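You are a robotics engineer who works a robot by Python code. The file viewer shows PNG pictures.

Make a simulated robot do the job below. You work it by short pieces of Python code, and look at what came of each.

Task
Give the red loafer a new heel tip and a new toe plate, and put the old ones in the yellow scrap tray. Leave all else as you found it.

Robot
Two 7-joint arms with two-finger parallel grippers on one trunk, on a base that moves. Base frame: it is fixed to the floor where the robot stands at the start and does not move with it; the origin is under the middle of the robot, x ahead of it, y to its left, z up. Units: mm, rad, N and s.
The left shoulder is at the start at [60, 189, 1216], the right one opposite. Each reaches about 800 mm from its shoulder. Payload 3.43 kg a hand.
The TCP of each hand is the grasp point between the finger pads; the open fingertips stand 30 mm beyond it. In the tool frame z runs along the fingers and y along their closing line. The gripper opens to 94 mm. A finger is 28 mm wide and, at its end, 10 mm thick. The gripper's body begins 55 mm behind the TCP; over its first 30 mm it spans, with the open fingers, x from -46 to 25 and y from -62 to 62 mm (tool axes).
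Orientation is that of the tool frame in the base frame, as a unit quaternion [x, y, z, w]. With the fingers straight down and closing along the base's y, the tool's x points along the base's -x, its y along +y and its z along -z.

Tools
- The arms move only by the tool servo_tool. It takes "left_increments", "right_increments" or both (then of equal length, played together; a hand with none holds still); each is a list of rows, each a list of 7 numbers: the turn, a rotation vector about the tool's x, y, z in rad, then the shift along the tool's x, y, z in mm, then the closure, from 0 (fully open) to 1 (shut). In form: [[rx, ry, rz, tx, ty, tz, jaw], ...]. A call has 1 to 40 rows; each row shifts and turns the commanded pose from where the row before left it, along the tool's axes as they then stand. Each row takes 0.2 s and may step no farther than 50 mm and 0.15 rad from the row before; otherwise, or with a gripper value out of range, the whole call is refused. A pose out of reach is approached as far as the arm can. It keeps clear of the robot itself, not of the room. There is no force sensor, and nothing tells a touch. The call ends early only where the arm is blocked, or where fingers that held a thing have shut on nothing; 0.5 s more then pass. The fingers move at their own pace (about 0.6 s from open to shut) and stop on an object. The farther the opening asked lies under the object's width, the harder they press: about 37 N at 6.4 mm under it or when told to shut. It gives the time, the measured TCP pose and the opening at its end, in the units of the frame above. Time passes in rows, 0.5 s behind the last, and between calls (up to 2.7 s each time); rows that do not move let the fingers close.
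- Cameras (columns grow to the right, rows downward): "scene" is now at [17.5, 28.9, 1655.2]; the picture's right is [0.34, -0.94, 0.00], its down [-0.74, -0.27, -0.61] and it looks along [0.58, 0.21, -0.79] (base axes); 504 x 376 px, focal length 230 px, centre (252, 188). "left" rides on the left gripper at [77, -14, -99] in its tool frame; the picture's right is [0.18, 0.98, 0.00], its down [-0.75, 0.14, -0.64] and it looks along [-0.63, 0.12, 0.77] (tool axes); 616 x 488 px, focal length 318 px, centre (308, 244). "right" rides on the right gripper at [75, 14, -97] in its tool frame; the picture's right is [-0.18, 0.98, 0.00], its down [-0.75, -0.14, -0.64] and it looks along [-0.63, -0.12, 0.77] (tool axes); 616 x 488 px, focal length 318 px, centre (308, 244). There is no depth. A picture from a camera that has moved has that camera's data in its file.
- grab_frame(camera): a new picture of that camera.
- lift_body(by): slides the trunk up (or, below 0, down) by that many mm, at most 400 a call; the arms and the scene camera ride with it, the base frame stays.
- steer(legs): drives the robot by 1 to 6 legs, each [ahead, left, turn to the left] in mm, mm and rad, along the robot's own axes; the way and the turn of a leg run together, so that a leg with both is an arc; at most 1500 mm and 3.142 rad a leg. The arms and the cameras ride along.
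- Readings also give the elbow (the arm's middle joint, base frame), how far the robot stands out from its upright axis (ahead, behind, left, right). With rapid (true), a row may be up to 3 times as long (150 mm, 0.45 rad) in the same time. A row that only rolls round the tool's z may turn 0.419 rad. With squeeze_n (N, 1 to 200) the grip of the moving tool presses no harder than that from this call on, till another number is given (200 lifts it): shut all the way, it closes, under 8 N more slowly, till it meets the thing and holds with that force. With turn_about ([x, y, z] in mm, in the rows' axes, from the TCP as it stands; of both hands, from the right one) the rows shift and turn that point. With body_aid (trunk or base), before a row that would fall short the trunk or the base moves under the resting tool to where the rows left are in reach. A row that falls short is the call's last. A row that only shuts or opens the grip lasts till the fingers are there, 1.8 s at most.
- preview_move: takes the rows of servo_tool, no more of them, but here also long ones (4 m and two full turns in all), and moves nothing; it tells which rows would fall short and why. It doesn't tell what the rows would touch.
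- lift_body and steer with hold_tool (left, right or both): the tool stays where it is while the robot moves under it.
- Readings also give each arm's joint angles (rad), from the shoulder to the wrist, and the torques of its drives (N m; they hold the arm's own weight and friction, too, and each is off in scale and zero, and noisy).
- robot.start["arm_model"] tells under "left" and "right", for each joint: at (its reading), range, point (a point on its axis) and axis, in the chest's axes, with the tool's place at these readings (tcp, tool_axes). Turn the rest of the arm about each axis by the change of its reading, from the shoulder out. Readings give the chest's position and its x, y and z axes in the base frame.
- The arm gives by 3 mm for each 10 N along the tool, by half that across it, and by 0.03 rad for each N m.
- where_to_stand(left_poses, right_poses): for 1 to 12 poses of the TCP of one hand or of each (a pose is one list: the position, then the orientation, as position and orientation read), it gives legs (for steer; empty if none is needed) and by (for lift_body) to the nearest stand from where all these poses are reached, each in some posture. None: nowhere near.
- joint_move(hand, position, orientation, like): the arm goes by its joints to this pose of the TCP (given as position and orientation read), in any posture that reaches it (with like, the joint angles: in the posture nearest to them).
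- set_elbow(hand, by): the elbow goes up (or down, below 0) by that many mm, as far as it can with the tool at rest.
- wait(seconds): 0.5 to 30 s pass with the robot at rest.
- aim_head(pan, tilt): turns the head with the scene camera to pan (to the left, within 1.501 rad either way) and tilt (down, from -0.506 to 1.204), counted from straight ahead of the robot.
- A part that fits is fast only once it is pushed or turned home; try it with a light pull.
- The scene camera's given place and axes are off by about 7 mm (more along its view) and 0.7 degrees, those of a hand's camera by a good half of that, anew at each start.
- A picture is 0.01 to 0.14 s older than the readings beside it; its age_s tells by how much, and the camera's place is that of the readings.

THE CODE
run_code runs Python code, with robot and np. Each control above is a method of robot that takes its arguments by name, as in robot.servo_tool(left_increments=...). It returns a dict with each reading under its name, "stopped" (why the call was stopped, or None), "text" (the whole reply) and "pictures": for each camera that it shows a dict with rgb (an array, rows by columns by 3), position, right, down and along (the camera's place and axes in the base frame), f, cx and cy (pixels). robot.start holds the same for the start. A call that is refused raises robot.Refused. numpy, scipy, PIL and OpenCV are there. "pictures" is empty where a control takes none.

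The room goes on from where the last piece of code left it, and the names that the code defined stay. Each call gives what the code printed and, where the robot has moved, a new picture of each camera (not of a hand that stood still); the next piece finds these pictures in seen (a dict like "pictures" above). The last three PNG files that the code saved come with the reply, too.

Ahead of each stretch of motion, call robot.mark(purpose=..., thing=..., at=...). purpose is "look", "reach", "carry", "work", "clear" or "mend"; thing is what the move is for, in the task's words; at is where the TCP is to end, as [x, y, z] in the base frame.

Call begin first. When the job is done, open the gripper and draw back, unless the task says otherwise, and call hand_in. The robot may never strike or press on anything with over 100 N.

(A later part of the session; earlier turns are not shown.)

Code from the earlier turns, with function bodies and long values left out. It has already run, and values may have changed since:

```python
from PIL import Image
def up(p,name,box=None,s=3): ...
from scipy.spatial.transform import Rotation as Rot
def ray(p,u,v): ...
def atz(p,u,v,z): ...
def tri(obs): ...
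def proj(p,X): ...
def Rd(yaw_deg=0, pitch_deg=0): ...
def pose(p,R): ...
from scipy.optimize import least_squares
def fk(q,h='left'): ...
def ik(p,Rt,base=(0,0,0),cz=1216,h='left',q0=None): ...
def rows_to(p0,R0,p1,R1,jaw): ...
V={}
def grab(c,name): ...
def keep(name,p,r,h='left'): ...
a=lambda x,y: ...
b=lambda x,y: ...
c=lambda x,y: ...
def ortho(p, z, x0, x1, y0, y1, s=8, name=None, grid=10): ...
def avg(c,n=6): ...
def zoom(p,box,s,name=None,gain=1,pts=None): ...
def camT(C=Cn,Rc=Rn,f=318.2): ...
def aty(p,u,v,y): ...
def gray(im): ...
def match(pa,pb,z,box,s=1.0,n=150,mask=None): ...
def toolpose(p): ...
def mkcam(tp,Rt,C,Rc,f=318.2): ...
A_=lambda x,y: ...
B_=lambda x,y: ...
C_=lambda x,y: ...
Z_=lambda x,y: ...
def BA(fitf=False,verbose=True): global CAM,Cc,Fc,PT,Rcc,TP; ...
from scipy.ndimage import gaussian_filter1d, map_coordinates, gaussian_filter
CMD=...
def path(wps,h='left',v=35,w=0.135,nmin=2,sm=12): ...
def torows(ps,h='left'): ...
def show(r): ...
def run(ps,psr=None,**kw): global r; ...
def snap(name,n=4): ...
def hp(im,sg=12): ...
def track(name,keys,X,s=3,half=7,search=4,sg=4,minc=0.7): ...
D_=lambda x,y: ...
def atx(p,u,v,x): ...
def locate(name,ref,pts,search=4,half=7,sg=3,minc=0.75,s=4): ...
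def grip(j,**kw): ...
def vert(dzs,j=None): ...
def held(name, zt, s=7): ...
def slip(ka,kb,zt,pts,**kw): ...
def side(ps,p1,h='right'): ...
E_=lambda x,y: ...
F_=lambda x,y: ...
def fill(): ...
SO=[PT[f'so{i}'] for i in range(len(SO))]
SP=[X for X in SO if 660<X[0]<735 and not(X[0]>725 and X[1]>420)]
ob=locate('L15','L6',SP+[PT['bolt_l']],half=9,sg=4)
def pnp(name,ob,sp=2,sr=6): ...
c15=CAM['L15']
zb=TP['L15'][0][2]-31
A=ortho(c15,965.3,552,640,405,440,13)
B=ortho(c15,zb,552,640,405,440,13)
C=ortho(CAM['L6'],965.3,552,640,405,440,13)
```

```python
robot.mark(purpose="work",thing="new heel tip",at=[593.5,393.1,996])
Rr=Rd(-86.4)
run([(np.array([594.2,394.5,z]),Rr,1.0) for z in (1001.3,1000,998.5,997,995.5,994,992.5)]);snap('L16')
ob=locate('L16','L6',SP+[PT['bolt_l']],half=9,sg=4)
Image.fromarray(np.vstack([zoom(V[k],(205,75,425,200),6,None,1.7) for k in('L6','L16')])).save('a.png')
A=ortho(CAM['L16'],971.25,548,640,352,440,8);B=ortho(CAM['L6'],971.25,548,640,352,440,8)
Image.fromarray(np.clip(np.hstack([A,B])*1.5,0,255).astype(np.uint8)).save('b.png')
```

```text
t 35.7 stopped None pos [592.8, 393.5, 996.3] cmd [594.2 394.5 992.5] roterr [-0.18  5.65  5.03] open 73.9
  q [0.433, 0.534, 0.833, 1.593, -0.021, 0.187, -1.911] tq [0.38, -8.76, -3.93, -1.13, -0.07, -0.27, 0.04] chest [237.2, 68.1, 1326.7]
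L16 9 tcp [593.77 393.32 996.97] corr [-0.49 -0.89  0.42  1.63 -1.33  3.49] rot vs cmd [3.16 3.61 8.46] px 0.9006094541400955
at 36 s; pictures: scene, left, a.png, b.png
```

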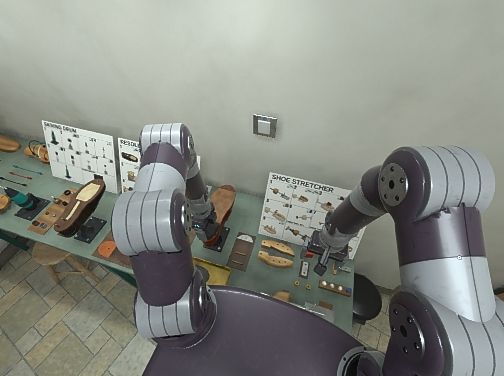

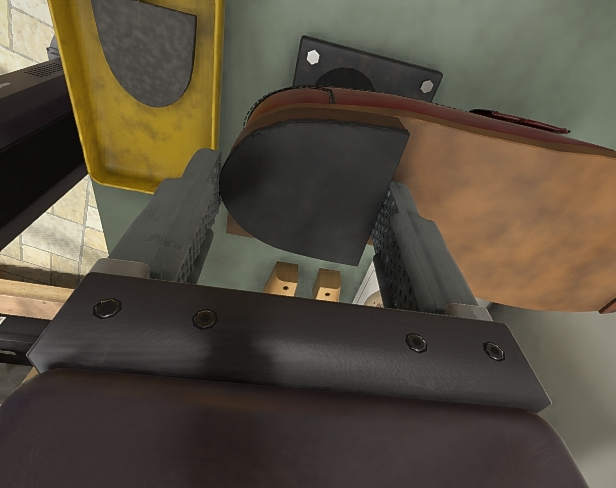

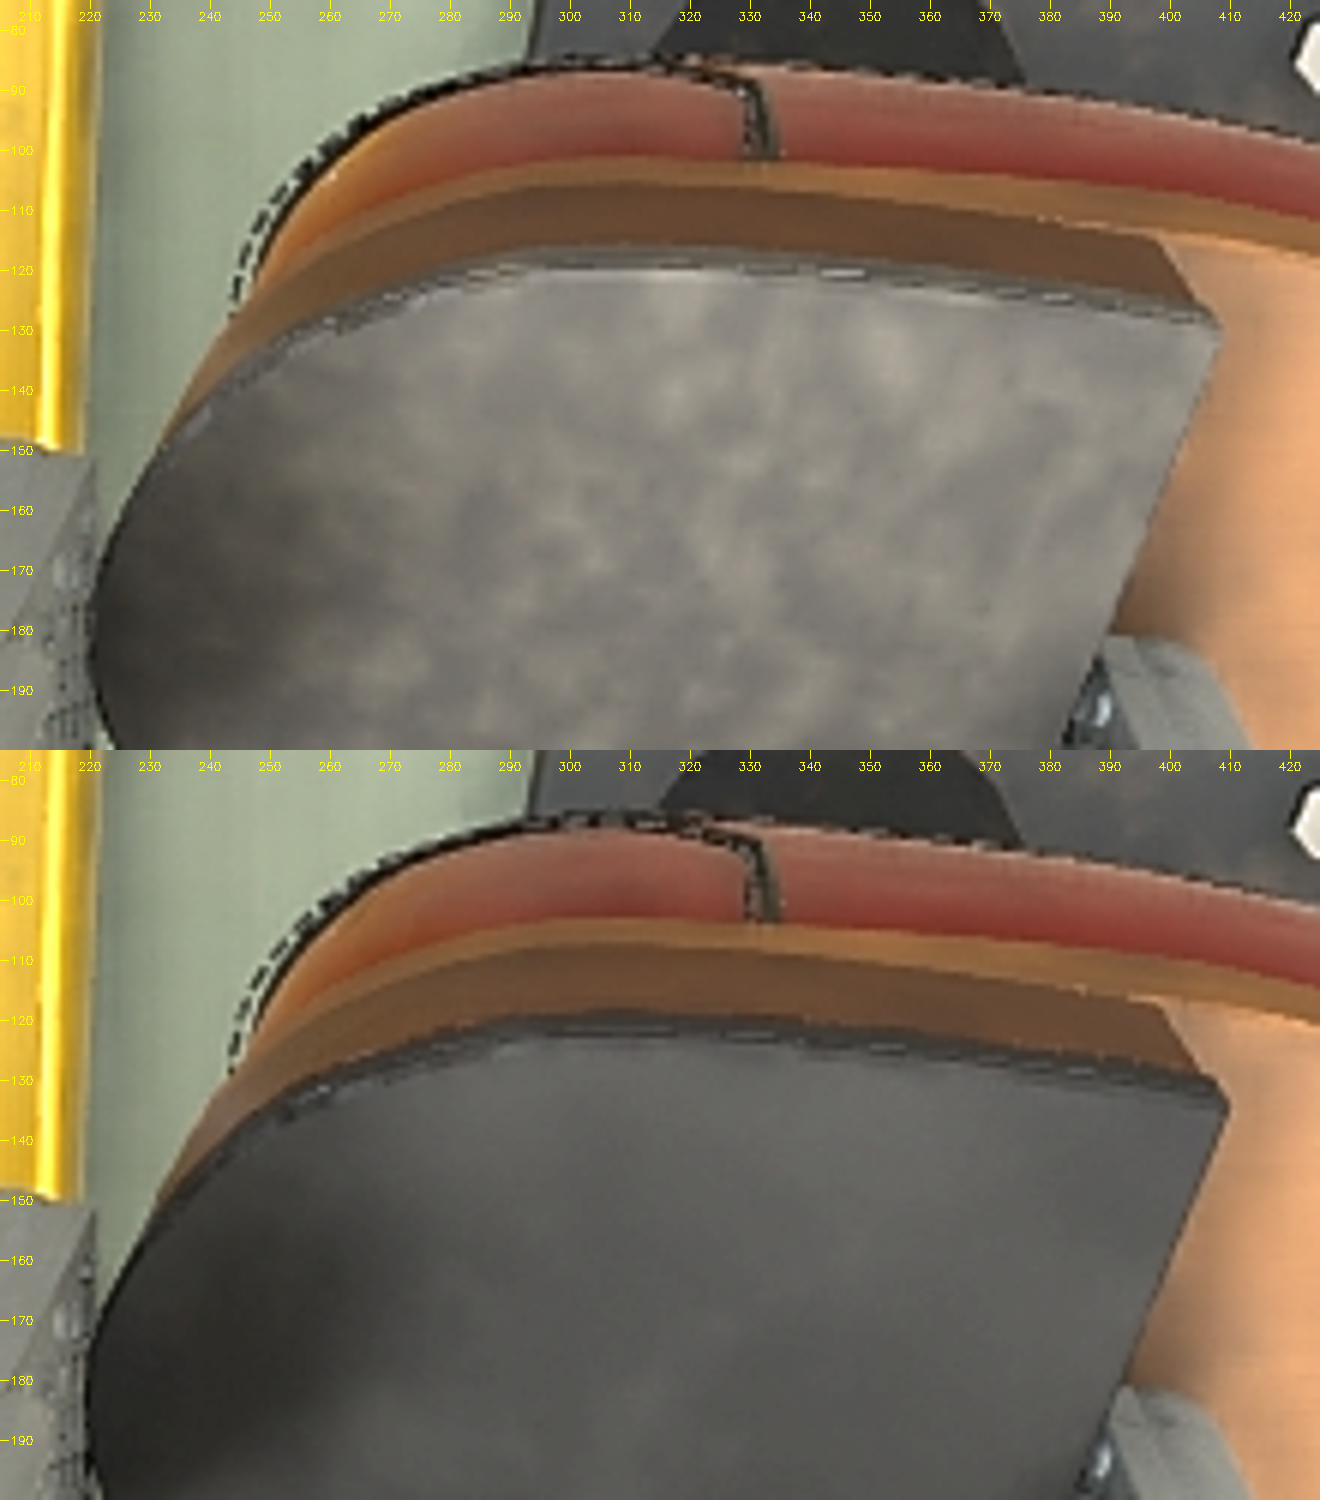

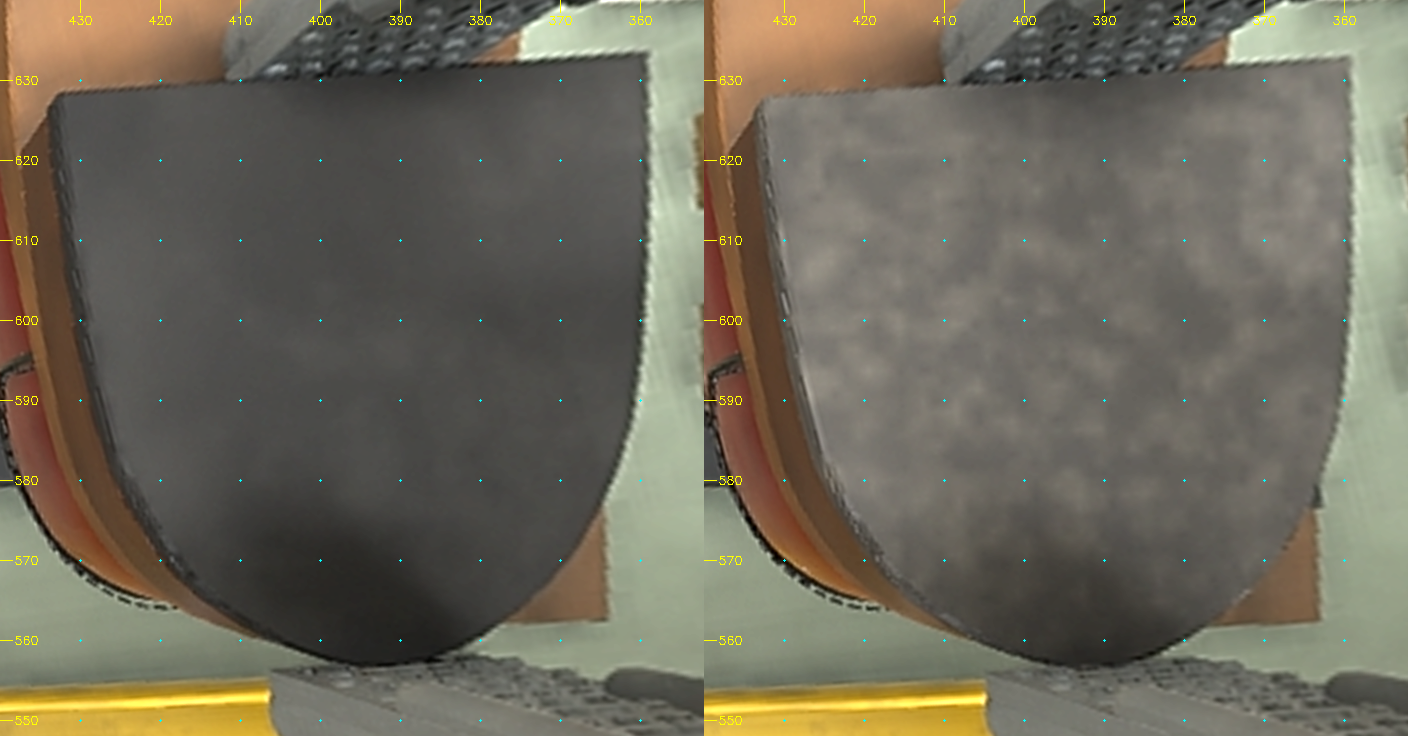

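```python
robot.mark(purpose="work",thing="new heel tip",at=[593.5,393.1,996])
run(vert([-1.5,-1.5,-1.5,-1.0]));snap('L17')
ob=locate('L17','L6',SP+[PT['bolt_l']],half=9,sg=4)
Image.fromarray(np.vstack([zoom(V[k],(205,75,425,200),6,None,1.7) for k in('L16','L17')])).save('a.png')
```

```text
t 36.7 stopped None pos [592.8, 392.6, 997.2] cmd [594.2 394.5 987. ] roterr [5.66 0.18 9.32] open 74.2
  q [0.433, 0.539, 0.833, 1.588, -0.026, 0.182, -1.908] tq [0.65, -4.84, -2.04, -0.86, 0.14, -0.38, 0.04] chest [234.3, 66.9, 1327.7]
L17 9 tcp [593.41 393.12 995.92] corr [-0.22 -0.88 -0.06  1.33 -1.08  1.06] rot vs cmd [ 7.14 -0.78  8.22] px 0.7871573514812837
at 37 s; pictures: scene, a.png
```

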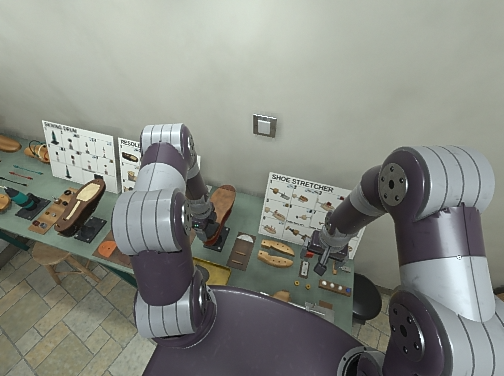

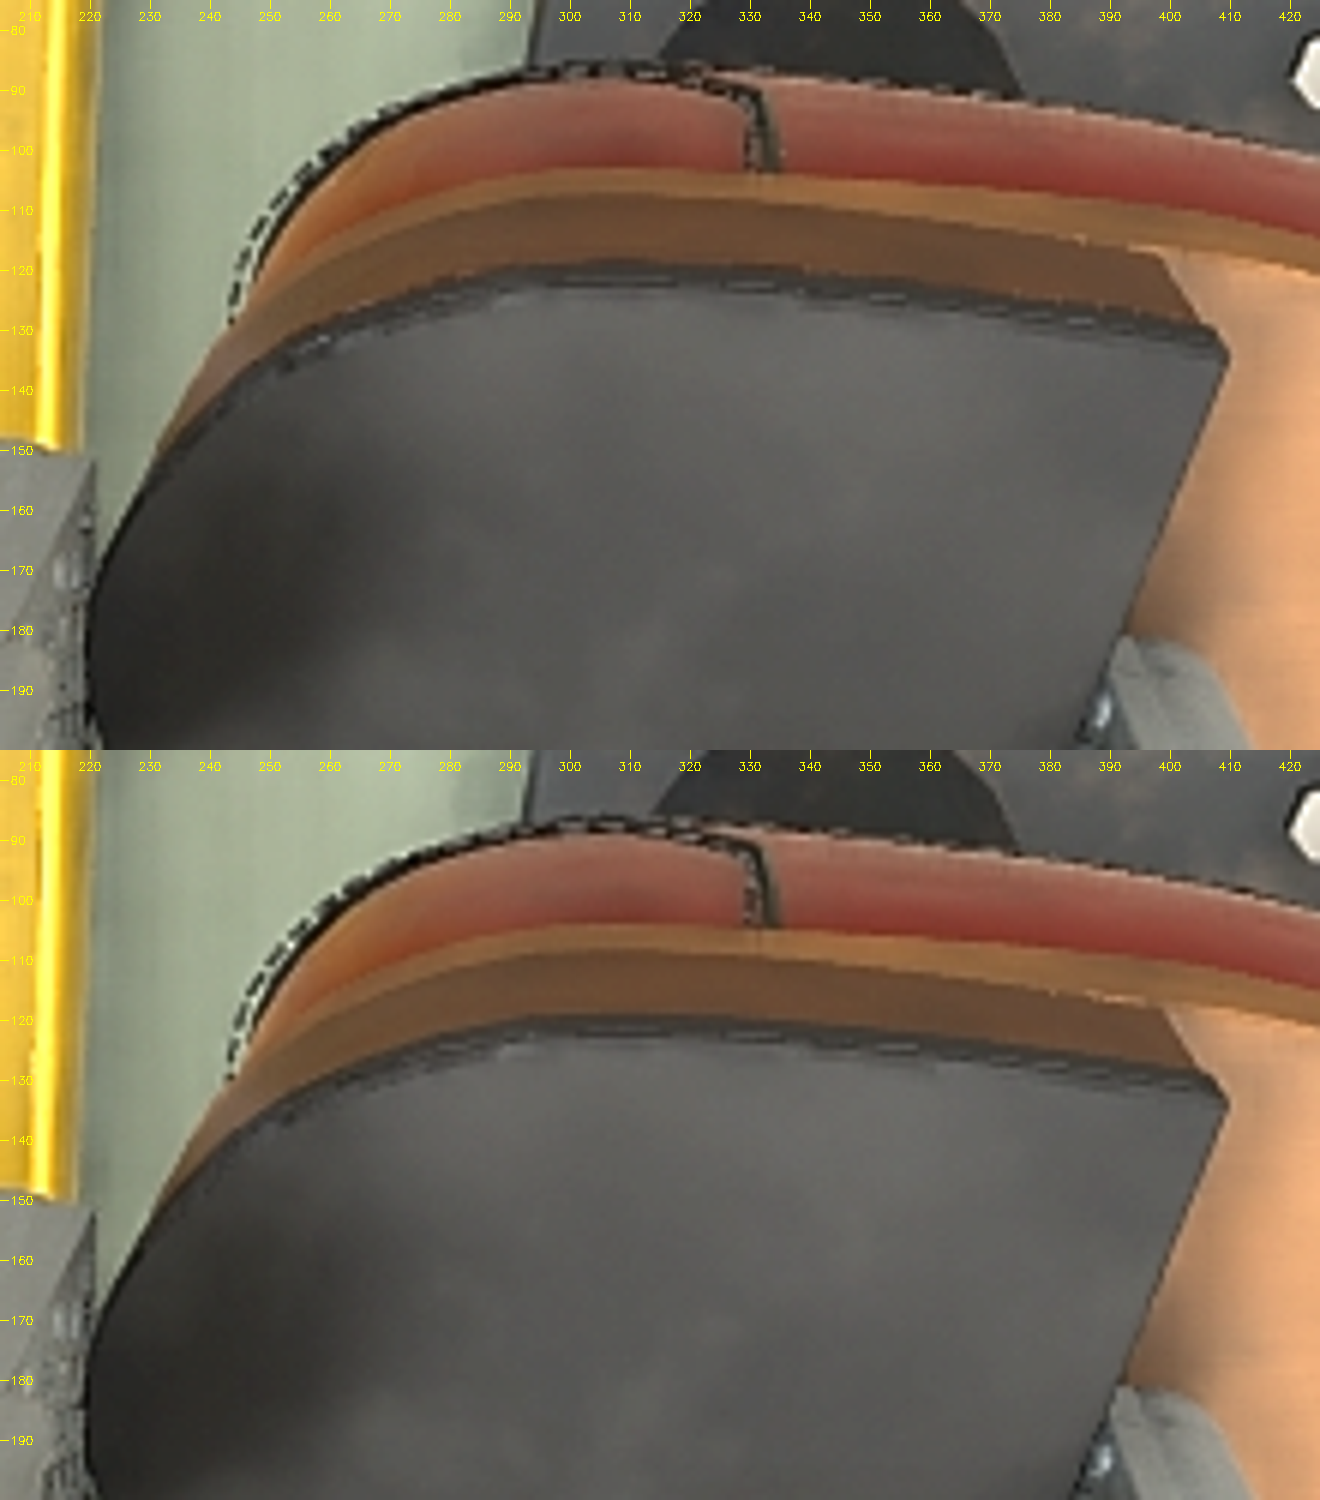

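```python
robot.mark(purpose="work",thing="new heel tip",at=[593.5,393.1,999])
run(vert([3,3,2.2]));snap('L18')
run(vert([0,0.8,1,1,1]),squeeze_n=3);snap('L19')
for k in('L18','L19'):ob=locate(k,'L6',SP+[PT['bolt_l']],half=9,sg=4)
Image.fromarray(np.vstack([zoom(V[k],(205,75,425,200),6,None,1.7) for k in('L18','L19')])).save('a.png')
```

```text
t 37.6 stopped None pos [592.8, 392.8, 997.4] cmd [594.2 394.5 995.2] roterr [0.  0.  6.5] open 74.1
  q [0.433, 0.529, 0.836, 1.599, -0.019, 0.178, -1.915] tq [1.18, -12.76, -5.83, -2.44, 0.15, -0.44, 0.02] chest [238.0, 67.6, 1326.2]
t 39.1 stopped None pos [593.1, 394.6, 1000.1] cmd [594.2 394.5 999. ] roterr [1.1  9.93 7.86] open 74.7
  q [0.431, 0.525, 0.831, 1.599, -0.024, 0.192, -1.906] tq [0.29, -13.88, -6.12, -2.09, 0.1, -0.28, -0.04] chest [238.0, 67.9, 1326.4]
L18 9 tcp [593.38 393.28 995.97] corr [-0.14 -0.21 -0.96  2.72 -0.5   2.26] rot vs cmd [ 4.53 -0.3   7.78] px 0.8338479019753606
L19 9 tcp [593.18 393.5  997.68] corr [-0.71 -1.26 -1.9   0.6  -4.14  1.51] rot vs cmd [1.81 3.35 8.08] px 0.6012386649849759
at 39 s; pictures: scene, a.png
```

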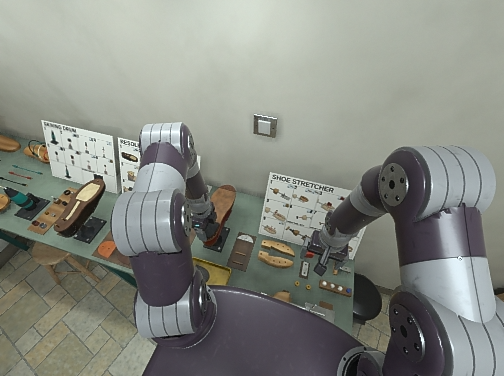

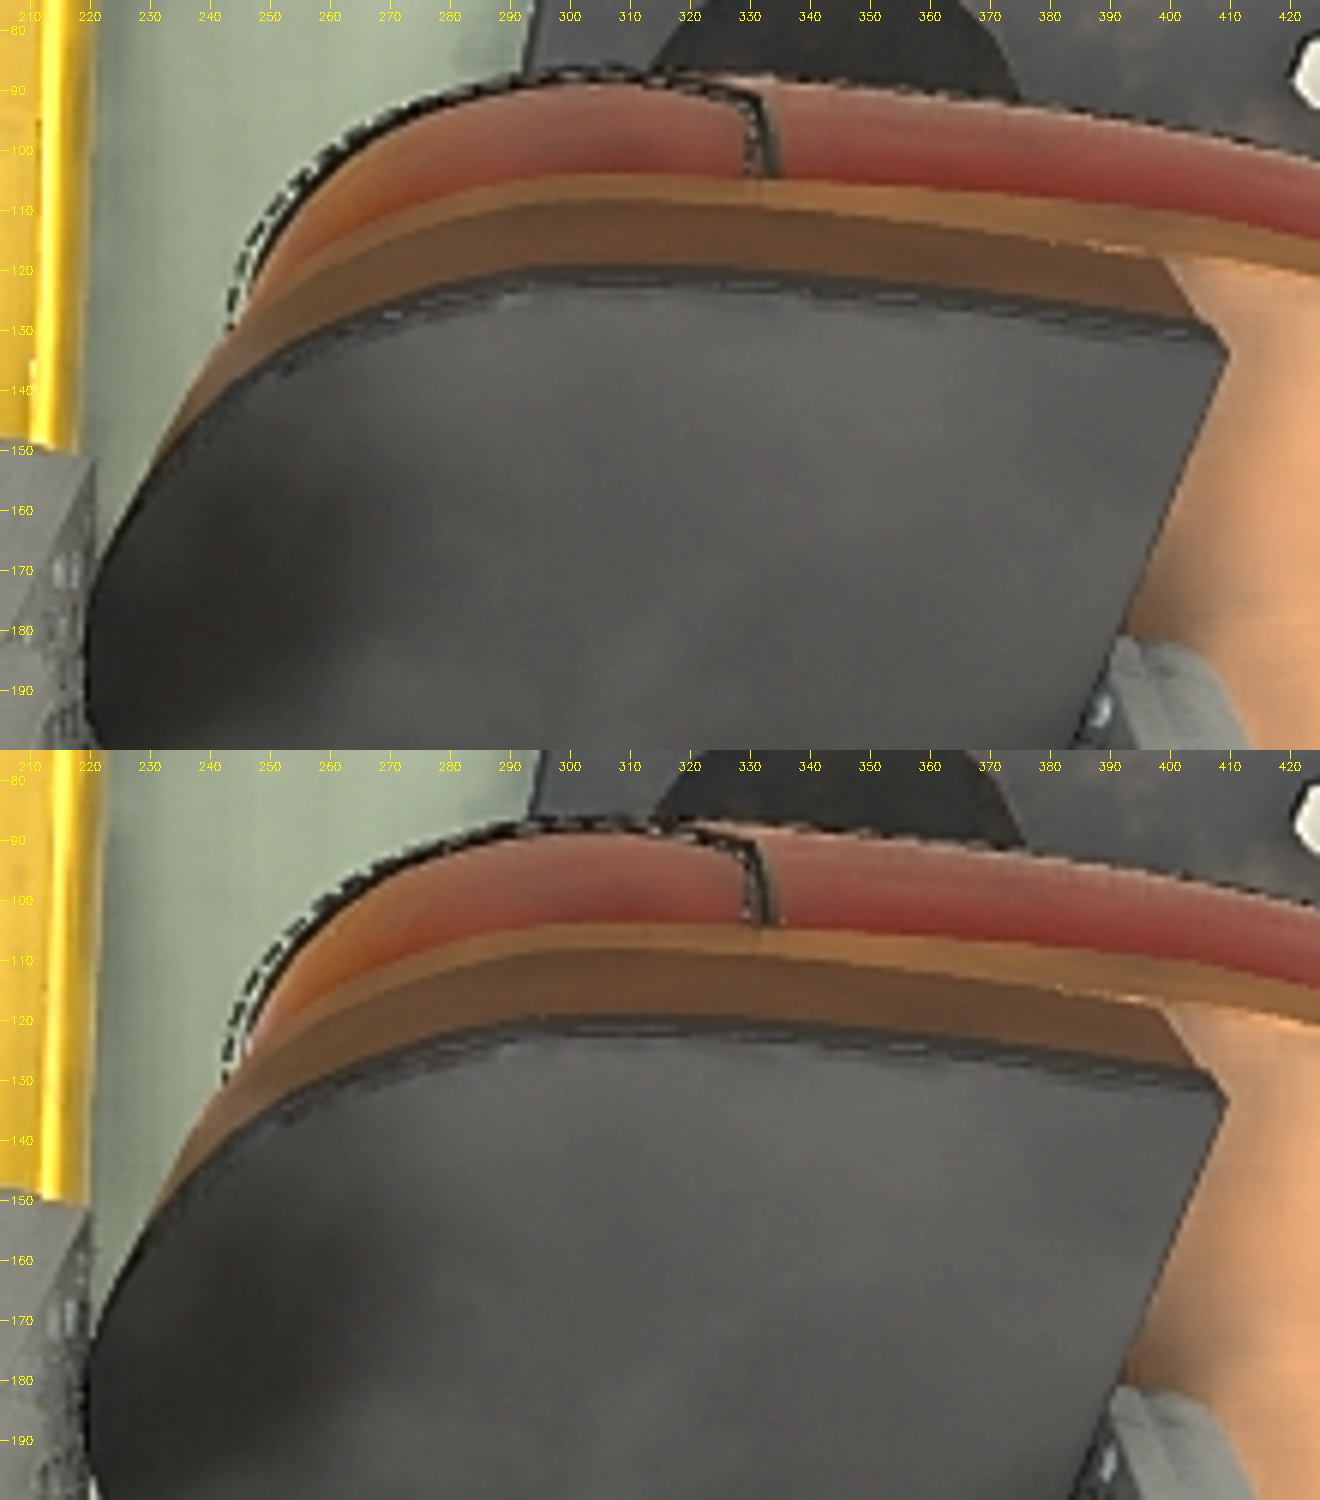

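```python
robot.mark(purpose="work",thing="new heel tip",at=[593.5,393.1,1001])
run(vert([1.2,1.3]));snap('L20')
ob=locate('L20','L6',SP+[PT['bolt_l']],half=9,sg=4)
Image.fromarray(np.vstack([zoom(V[k],(205,75,425,200),6,None,1.7) for k in('L19','L20')])).save('a.png')
im=np.hstack([ortho(CAM[k],969.6,780,835,345,450,7) for k in ('L3','L4')]);Image.fromarray(im).save('b.png')
```

```text
t 39.9 stopped None pos [593.8, 395.3, 1001.9] cmd [ 594.2  394.5 1001.5] roterr [2.56 8.57 7.86] open 74.7
  q [0.433, 0.518, 0.829, 1.606, -0.021, 0.194, -1.911] tq [-0.04, -14.13, -5.57, -1.74, 0.08, -0.06, -0.07] chest [238.2, 67.9, 1326.4]
L20 9 tcp [592.69 394.07 999.26] corr [-2.05 -1.11 -2.16  0.43 -8.78  1.88] rot vs cmd [ 1.93 -1.35  8.33] px 0.7524852066047742
at 40 s; pictures: scene, a.png, b.png
```

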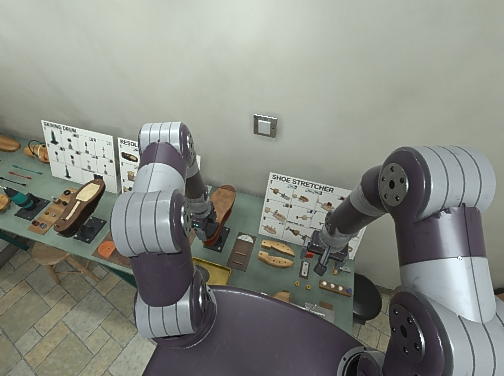

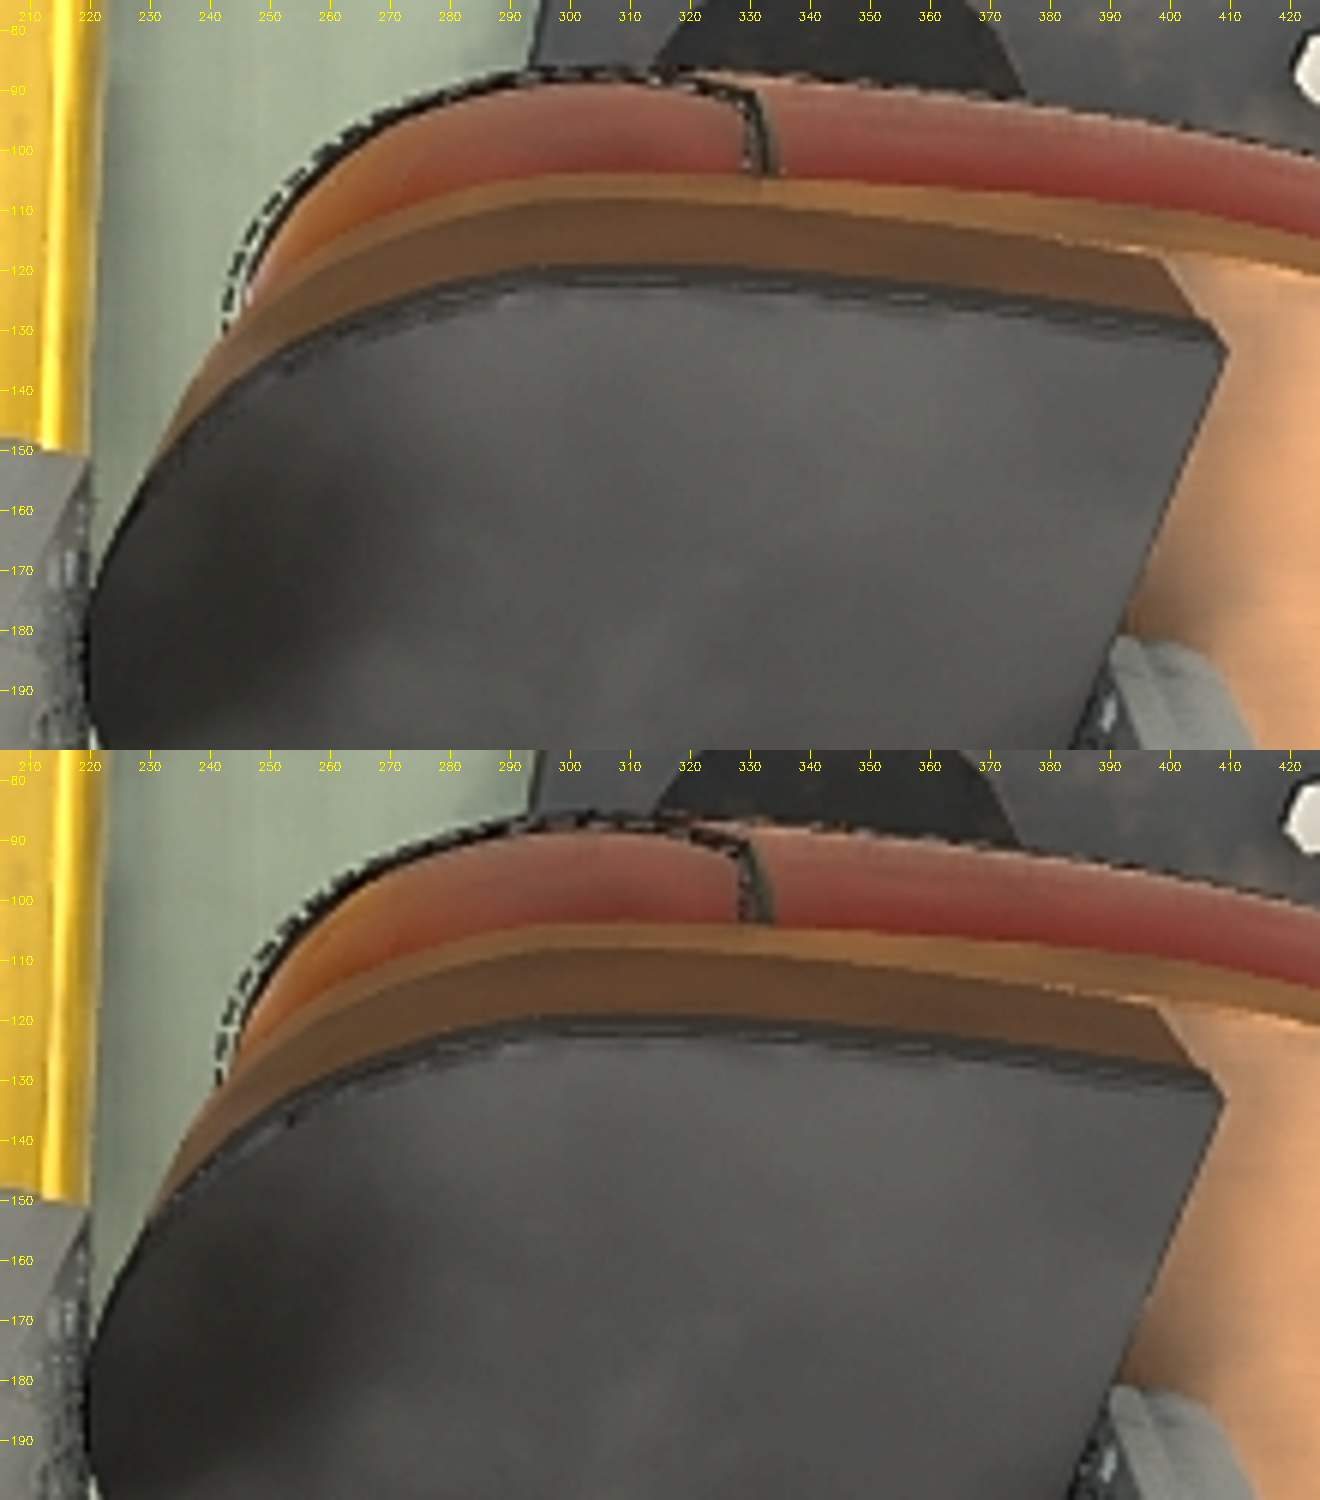

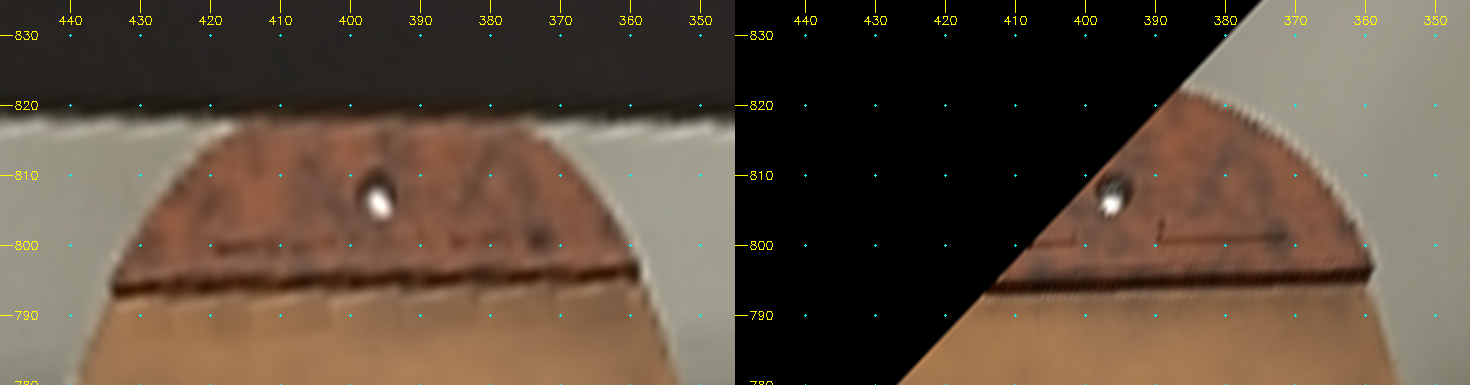

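```python
robot.mark(purpose="clear",thing="new heel tip",at=[593.5,393.1,1025])
run(vert([-2.5,-2.5,-1.8]))
grip(0.1,squeeze_n=200);snap('L21')
ob=locate('L21','L6',SP+[PT['bolt_l']],half=9,sg=4)
Image.fromarray(np.vstack([zoom(V[k],(180,20,616,320),2,None,1.4) for k in('L5','L21')])).save('a.png')
# room for the camera at the toe with the present yaw
c3=CAM['L3'];print('left poster foot',atz(c3,394.5,169,800))
zoom(V['S8'],(110,125,290,260),7,'b.png')
for yaw in(-88,92):
    ps=path([([596,394,1030],Rd(-86.4),.1),([809,396,1040],Rd(yaw),.5)]);print(len(ps),robot.preview_move(left_increments=torows(ps))['text'])
```

```text
t 40.6 stopped None pos [592.7, 394.1, 996.8] cmd [594.2 394.5 994.7] roterr [-0.09  2.83  7.86] open 74.8
  q [0.435, 0.531, 0.833, 1.599, -0.009, 0.182, -1.925] tq [1.39, -11.55, -5.29, -1.75, -0.14, -0.08, -0.06] chest [237.7, 67.4, 1326.6]
t 41.2 stopped None pos [593.1, 394.3, 996.7] cmd [594.2 394.5 994.7] roterr [-1.55  4.19  7.86] open 84.7
  q [0.436, 0.534, 0.833, 1.595, -0.007, 0.183, -1.929] tq [0.5, -13.54, -5.64, -1.72, -0.13, -0.07, 0.06] chest [238.1, 67.8, 1326.4]
L21 9 tcp [593.4  394.14 995.92] corr [-0.88 -0.71 -0.18  1.98 -0.86  1.38] rot vs cmd [0.86 3.63 8.87] px 0.6047483164666119
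left poster foot [714.63 537.42 800.  ]
9 every row is in reach
26 every row is in reach
at 41 s; pictures: scene, left, a.png, b.png
```

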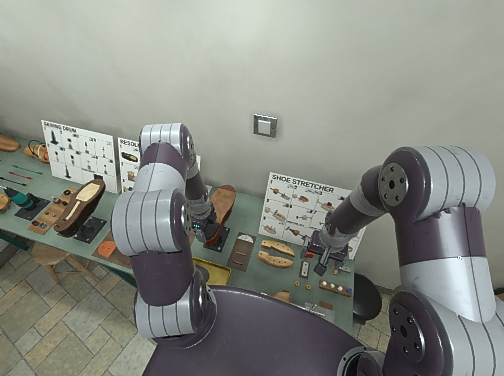

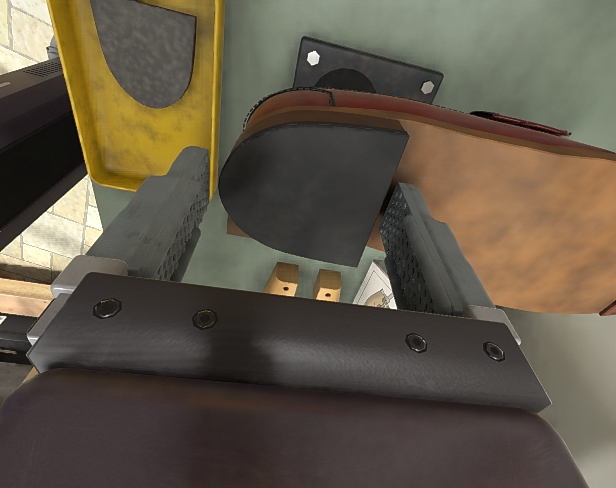

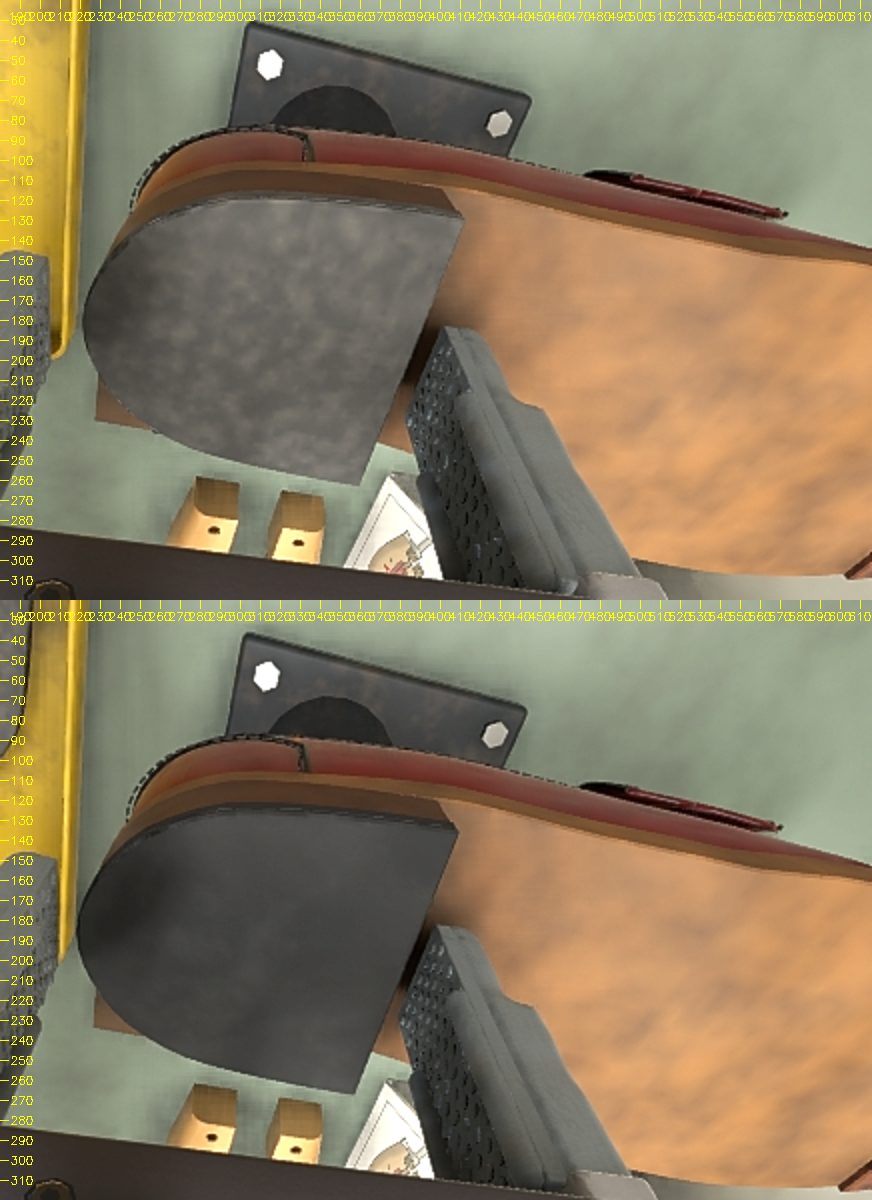

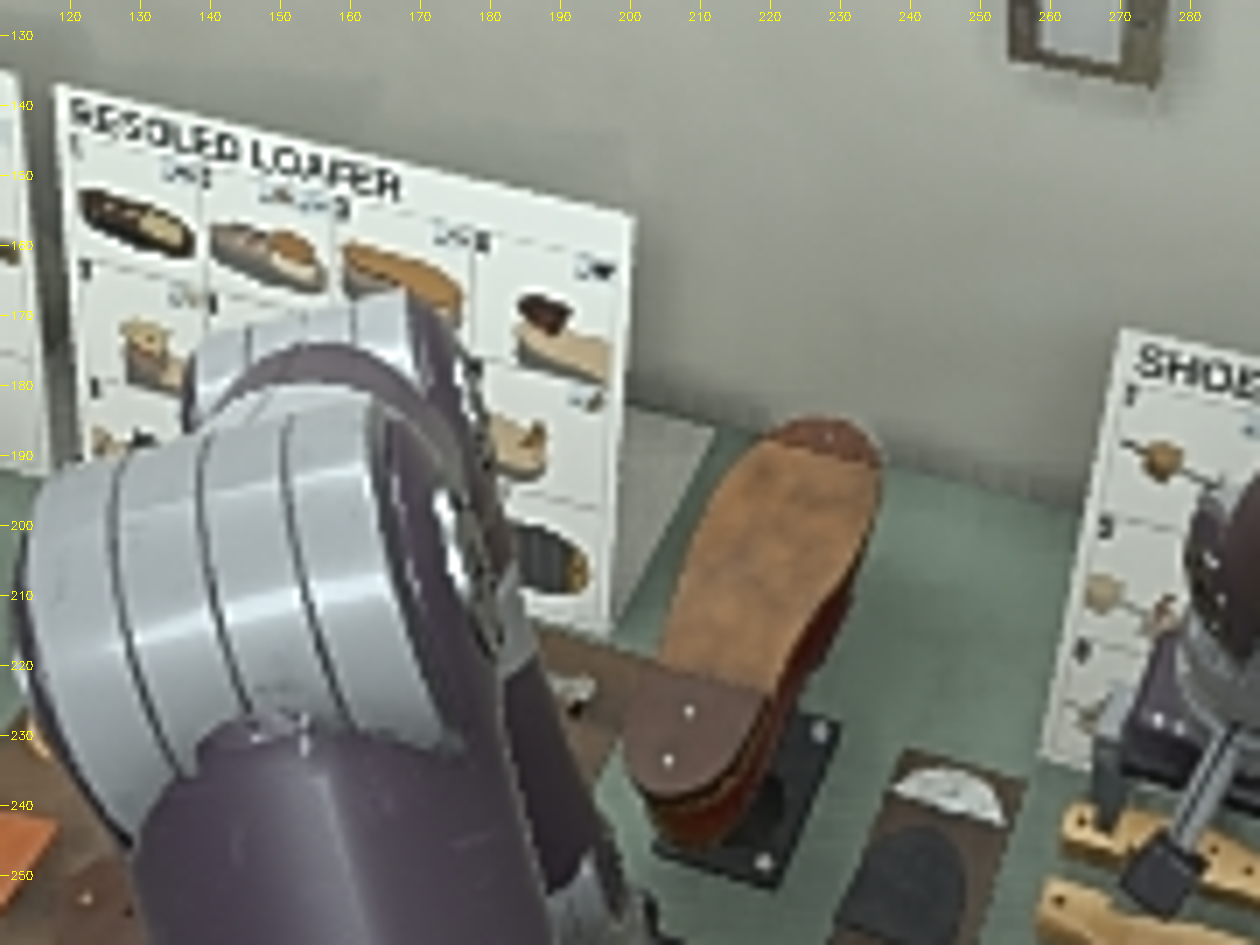

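```python
robot.mark(purpose="reach",thing="old toe plate",at=[809.3,396.8,998])
ps=path([([596,394.5,1030],Rd(-86.4),.1),([780,396.8,1036],Rd(-88.4),.4),([809.5,396.8,1026],Rd(-88.4),.45)],v=32)
run(ps);snap('L22')
zoom(V['L22'],(220,80,400,270),6,'a.png',1.4)
```

```text
t 43.7 stopped None pos [808.6, 397.4, 1025.2] cmd [ 809.5  396.8 1026. ] roterr [1.39 1.43 3.19] open 53.6
  q [0.271, 1.096, 0.337, 0.867, 0.0, 0.84, -1.808] tq [0.58, -19.8, -7.56, -4.92, 0.06, -0.12, 0.01] chest [239.0, 69.4, 1327.2]
at 44 s; pictures: scene, left, a.png
```

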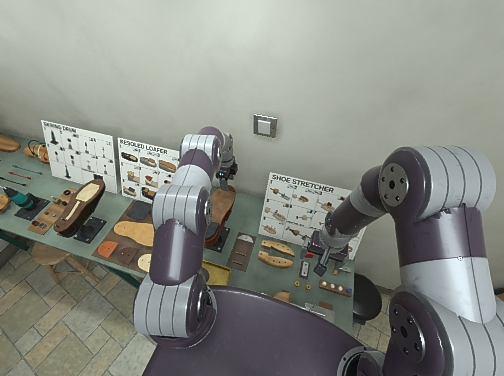

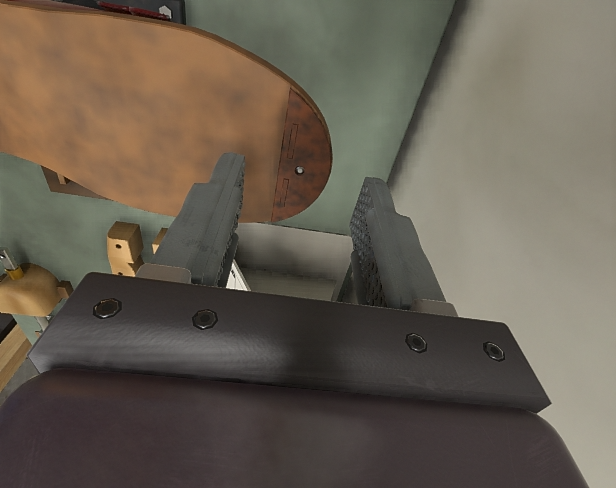

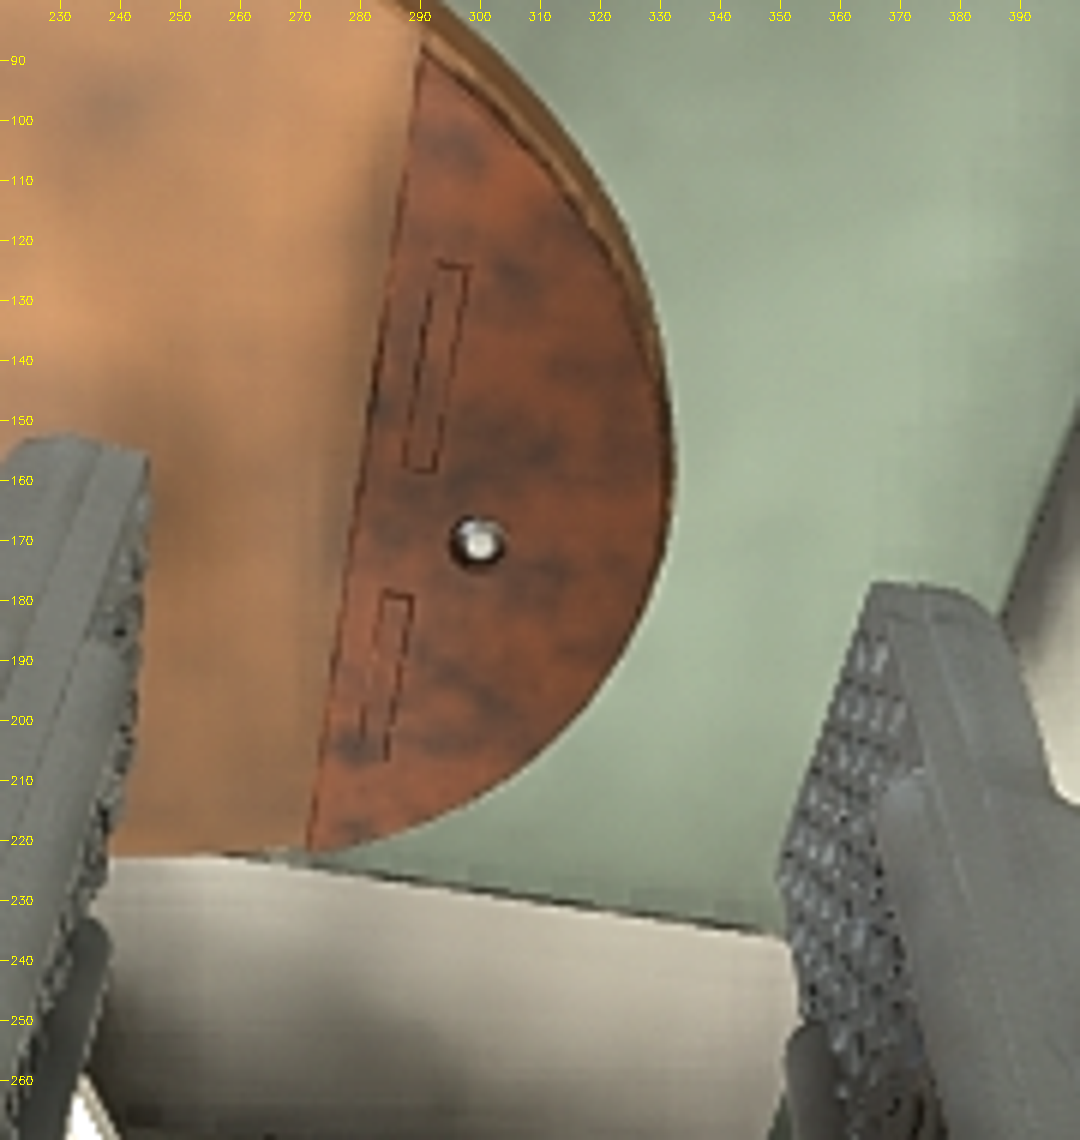

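```python
SF=[X for X in SO if X[0]>705]
ob=locate('L22','L4',[X for X in SF if not (X[0]>770 and X[1]<390)],half=8,sg=4,minc=.8)
for X,u in ob:print(X,proj(CAM['L22'],X)-u)
im=np.vstack([np.hstack([ortho(CAM[k],969.6,780,830,350,445,8) for k in ks]) for ks in [('L3','L4'),('L22','L7')]]);Image.fromarray(np.clip(im*1.4,0,255).astype(np.uint8)).save('a.png')
zoom(V['L13'],(95,55,195,220),8,'b.png',1.0)
# plate thickness from the dark side face in L4
c4=CAM['L4'];g=np.array(c4['rgb'],float)[...,0]
for y in (370,380,390,400):
    x=797.0-(y-359)*0.0315;zs=np.arange(964,973,.25);uv=proj(c4,np.c_[np.full(len(zs),x),np.full(len(zs),y),zs])-.5
    print(y,map_coordinates(g,[uv[:,1],uv[:,0]],order=1).round().astype(int).tolist())
```

```text
L22 8 tcp [ 807.85  397.74 1025.62] corr [-1.38 -0.93 -0.11 -0.27  0.32  3.78] rot vs cmd [0.19 1.12 6.74] px 0.6865842865606169
[710.42 378.04 966.96] [0.44 0.13]
[710.31 400.14 967.22] [-0.35  0.02]
[710.39 422.17 967.12] [0.15 0.38]
[732.33 375.14 967.19] [-0.16  0.01]
[732.29 400.18 967.2 ] [-0.25 -0.19]
[732.48 425.15 967.26] [0.13 0.06]
[755.64 400.07 967.14] [ 0.69 -0.04]
[755.74 425.12 967.43] [-0.46 -0.38]
370 [139, 137, 135, 133, 131, 129, 127, 125, 125, 124, 124, 124, 120, 108, 93, 75, 54, 48, 50, 54, 62, 74, 89, 101, 110, 116, 122, 128, 133, 137, 138, 137, 136, 135, 134, 133]
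380 [148, 146, 144, 143, 141, 139, 138, 136, 134, 133, 133, 131, 124, 113, 97, 79, 64, 53, 46, 50, 60, 74, 90, 105, 112, 113, 115, 118, 121, 122, 122, 123, 123, 118, 113, 108]
390 [142, 140, 137, 135, 131, 128, 126, 124, 123, 124, 125, 126, 124, 115, 99, 80, 63, 52, 46, 48, 57, 70, 83, 95, 104, 110, 118, 128, 135, 136, 136, 135, 134, 132, 127, 121]
400 [156, 153, 151, 149, 146, 143, 140, 138, 137, 136, 135, 133, 129, 116, 97, 74, 56, 44, 42, 47, 55, 65, 76, 85, 92, 99, 107, 116, 123, 127, 128, 127, 126, 125, 123, 120]
at 44 s; pictures: a.png, b.png
```

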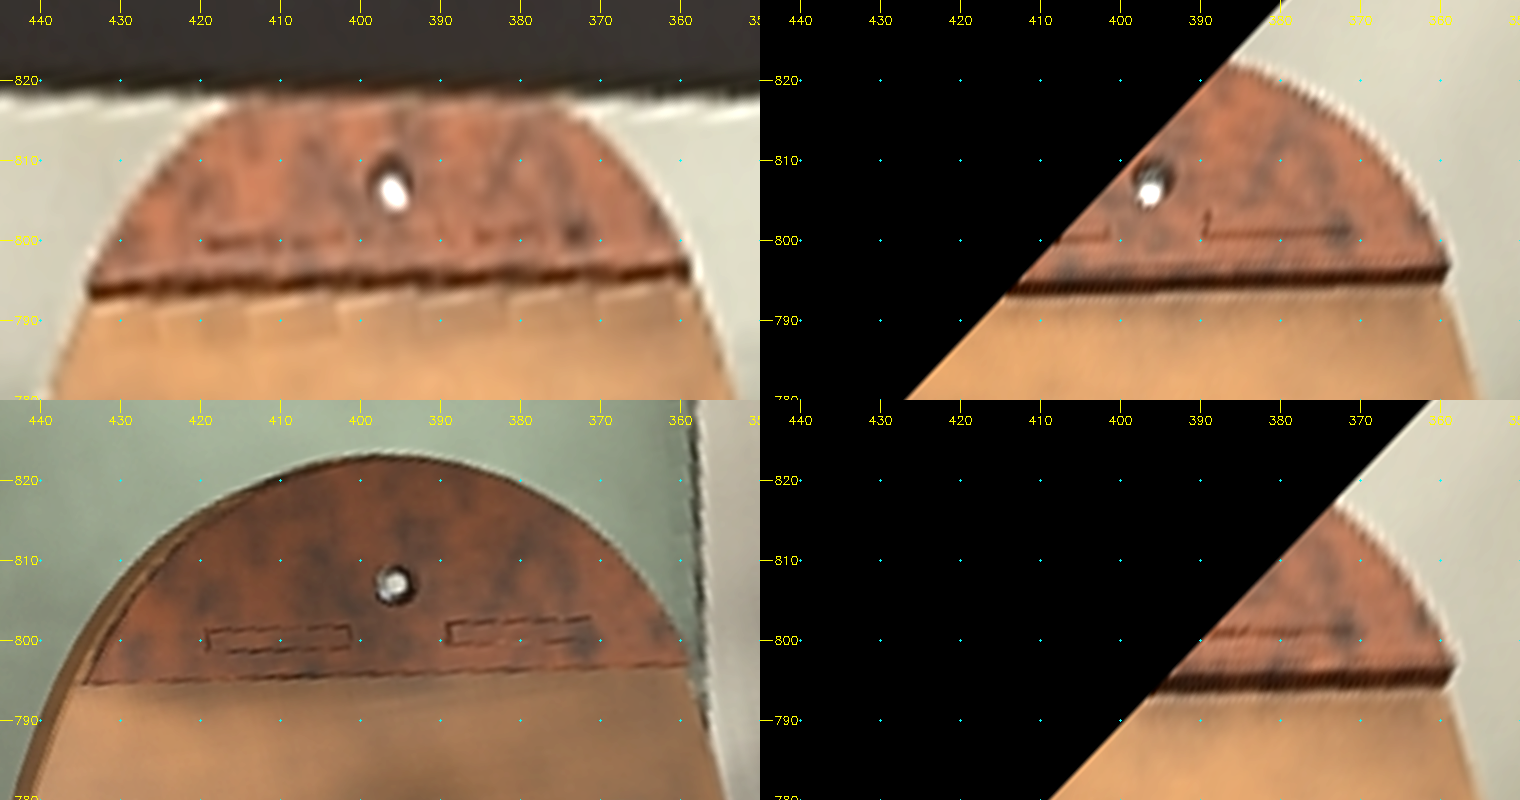

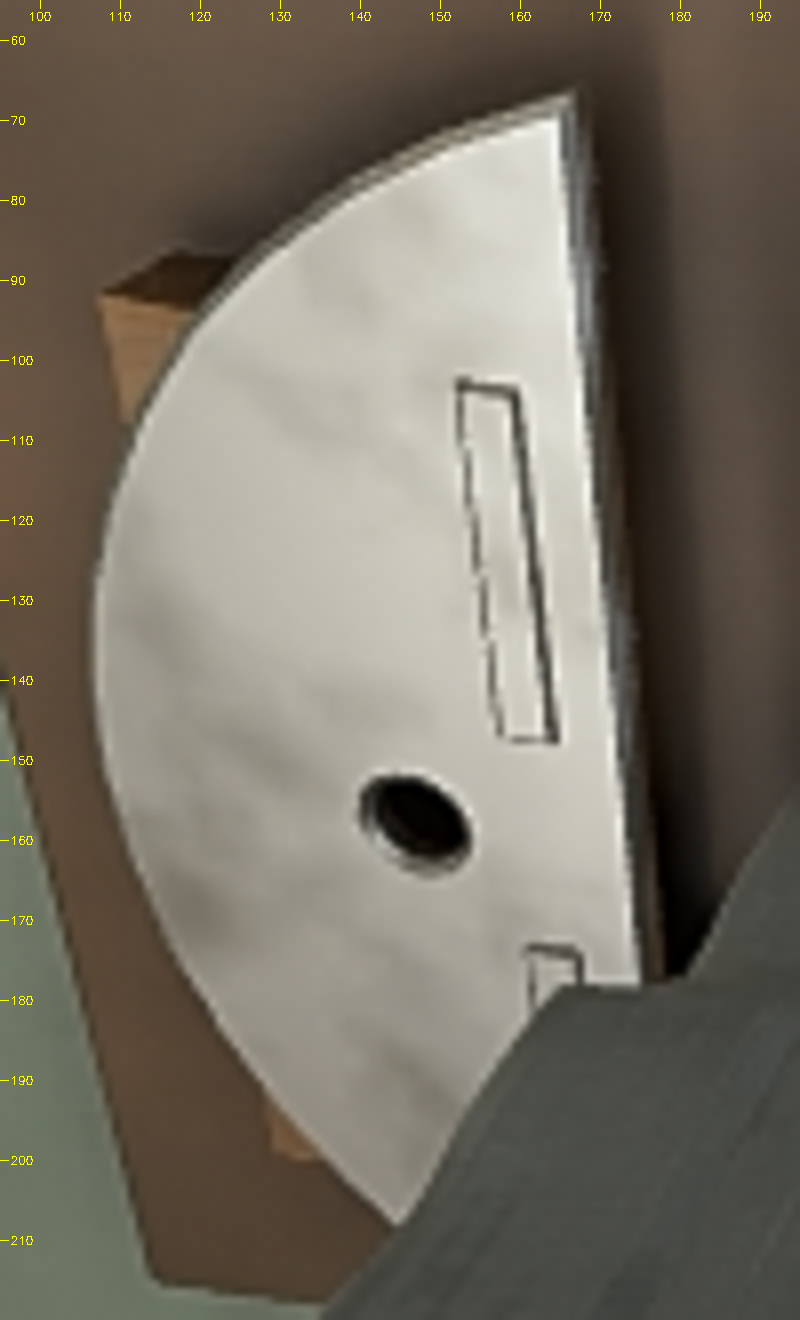

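```python
Rt1=Rot.from_rotvec([0,-0.013,0])*Rd(-88.4)
robot.mark(purpose="reach",thing="old toe plate",at=[809.2,396.4,997.6])
run(path([([810.3,395.9,997.6],Rt1,.61)],v=8));snap('L23')
PP=[np.array(p) for p in [(801,419,969.5),(801,402,969.5),(802,388,969.5),(803,373,969.5),(812,408,969.5),(813,385,969.5),(808,396,969.5)]]
ob=locate('L23','L22',PP+[X for X in SF if X[0]>725 and X[1]>410],half=4.5,search=3,sg=3,minc=.8)
for X,u in ob:print(X,proj(CAM['L23'],X)-u)
zoom(V['L23'],(220,90,400,280),6,'a.png',1.5)
```

```text
t 45.1 stopped None pos [807.5, 397.0, 1000.2] cmd [810.3 395.9 997.6] roterr [4.4  0.33 3.22] open 35.9
  q [0.267, 1.159, 0.34, 0.834, -0.002, 0.794, -1.803] tq [-0.3, -16.22, -6.28, -3.69, 0.23, 0.18, 0.02] chest [238.4, 69.8, 1327.0]
L23 5 tcp [ 808.6   396.24 1000.61] corr [-0.28 -1.1   0.57  0.16  0.13  0.08] rot vs cmd [ 4.97 -0.5   2.79] px 0.23538924077678303
[801.  419.  969.5] [0.04 0.12]
[812.  408.  969.5] [-0.05  0.16]
[813.  385.  969.5] [ 0.24 -0.2 ]
[808.  396.  969.5] [-0.11 -0.02]
[755.74 425.12 967.43] [-0.07 -0.04]
at 45 s; pictures: scene, left, a.png
```

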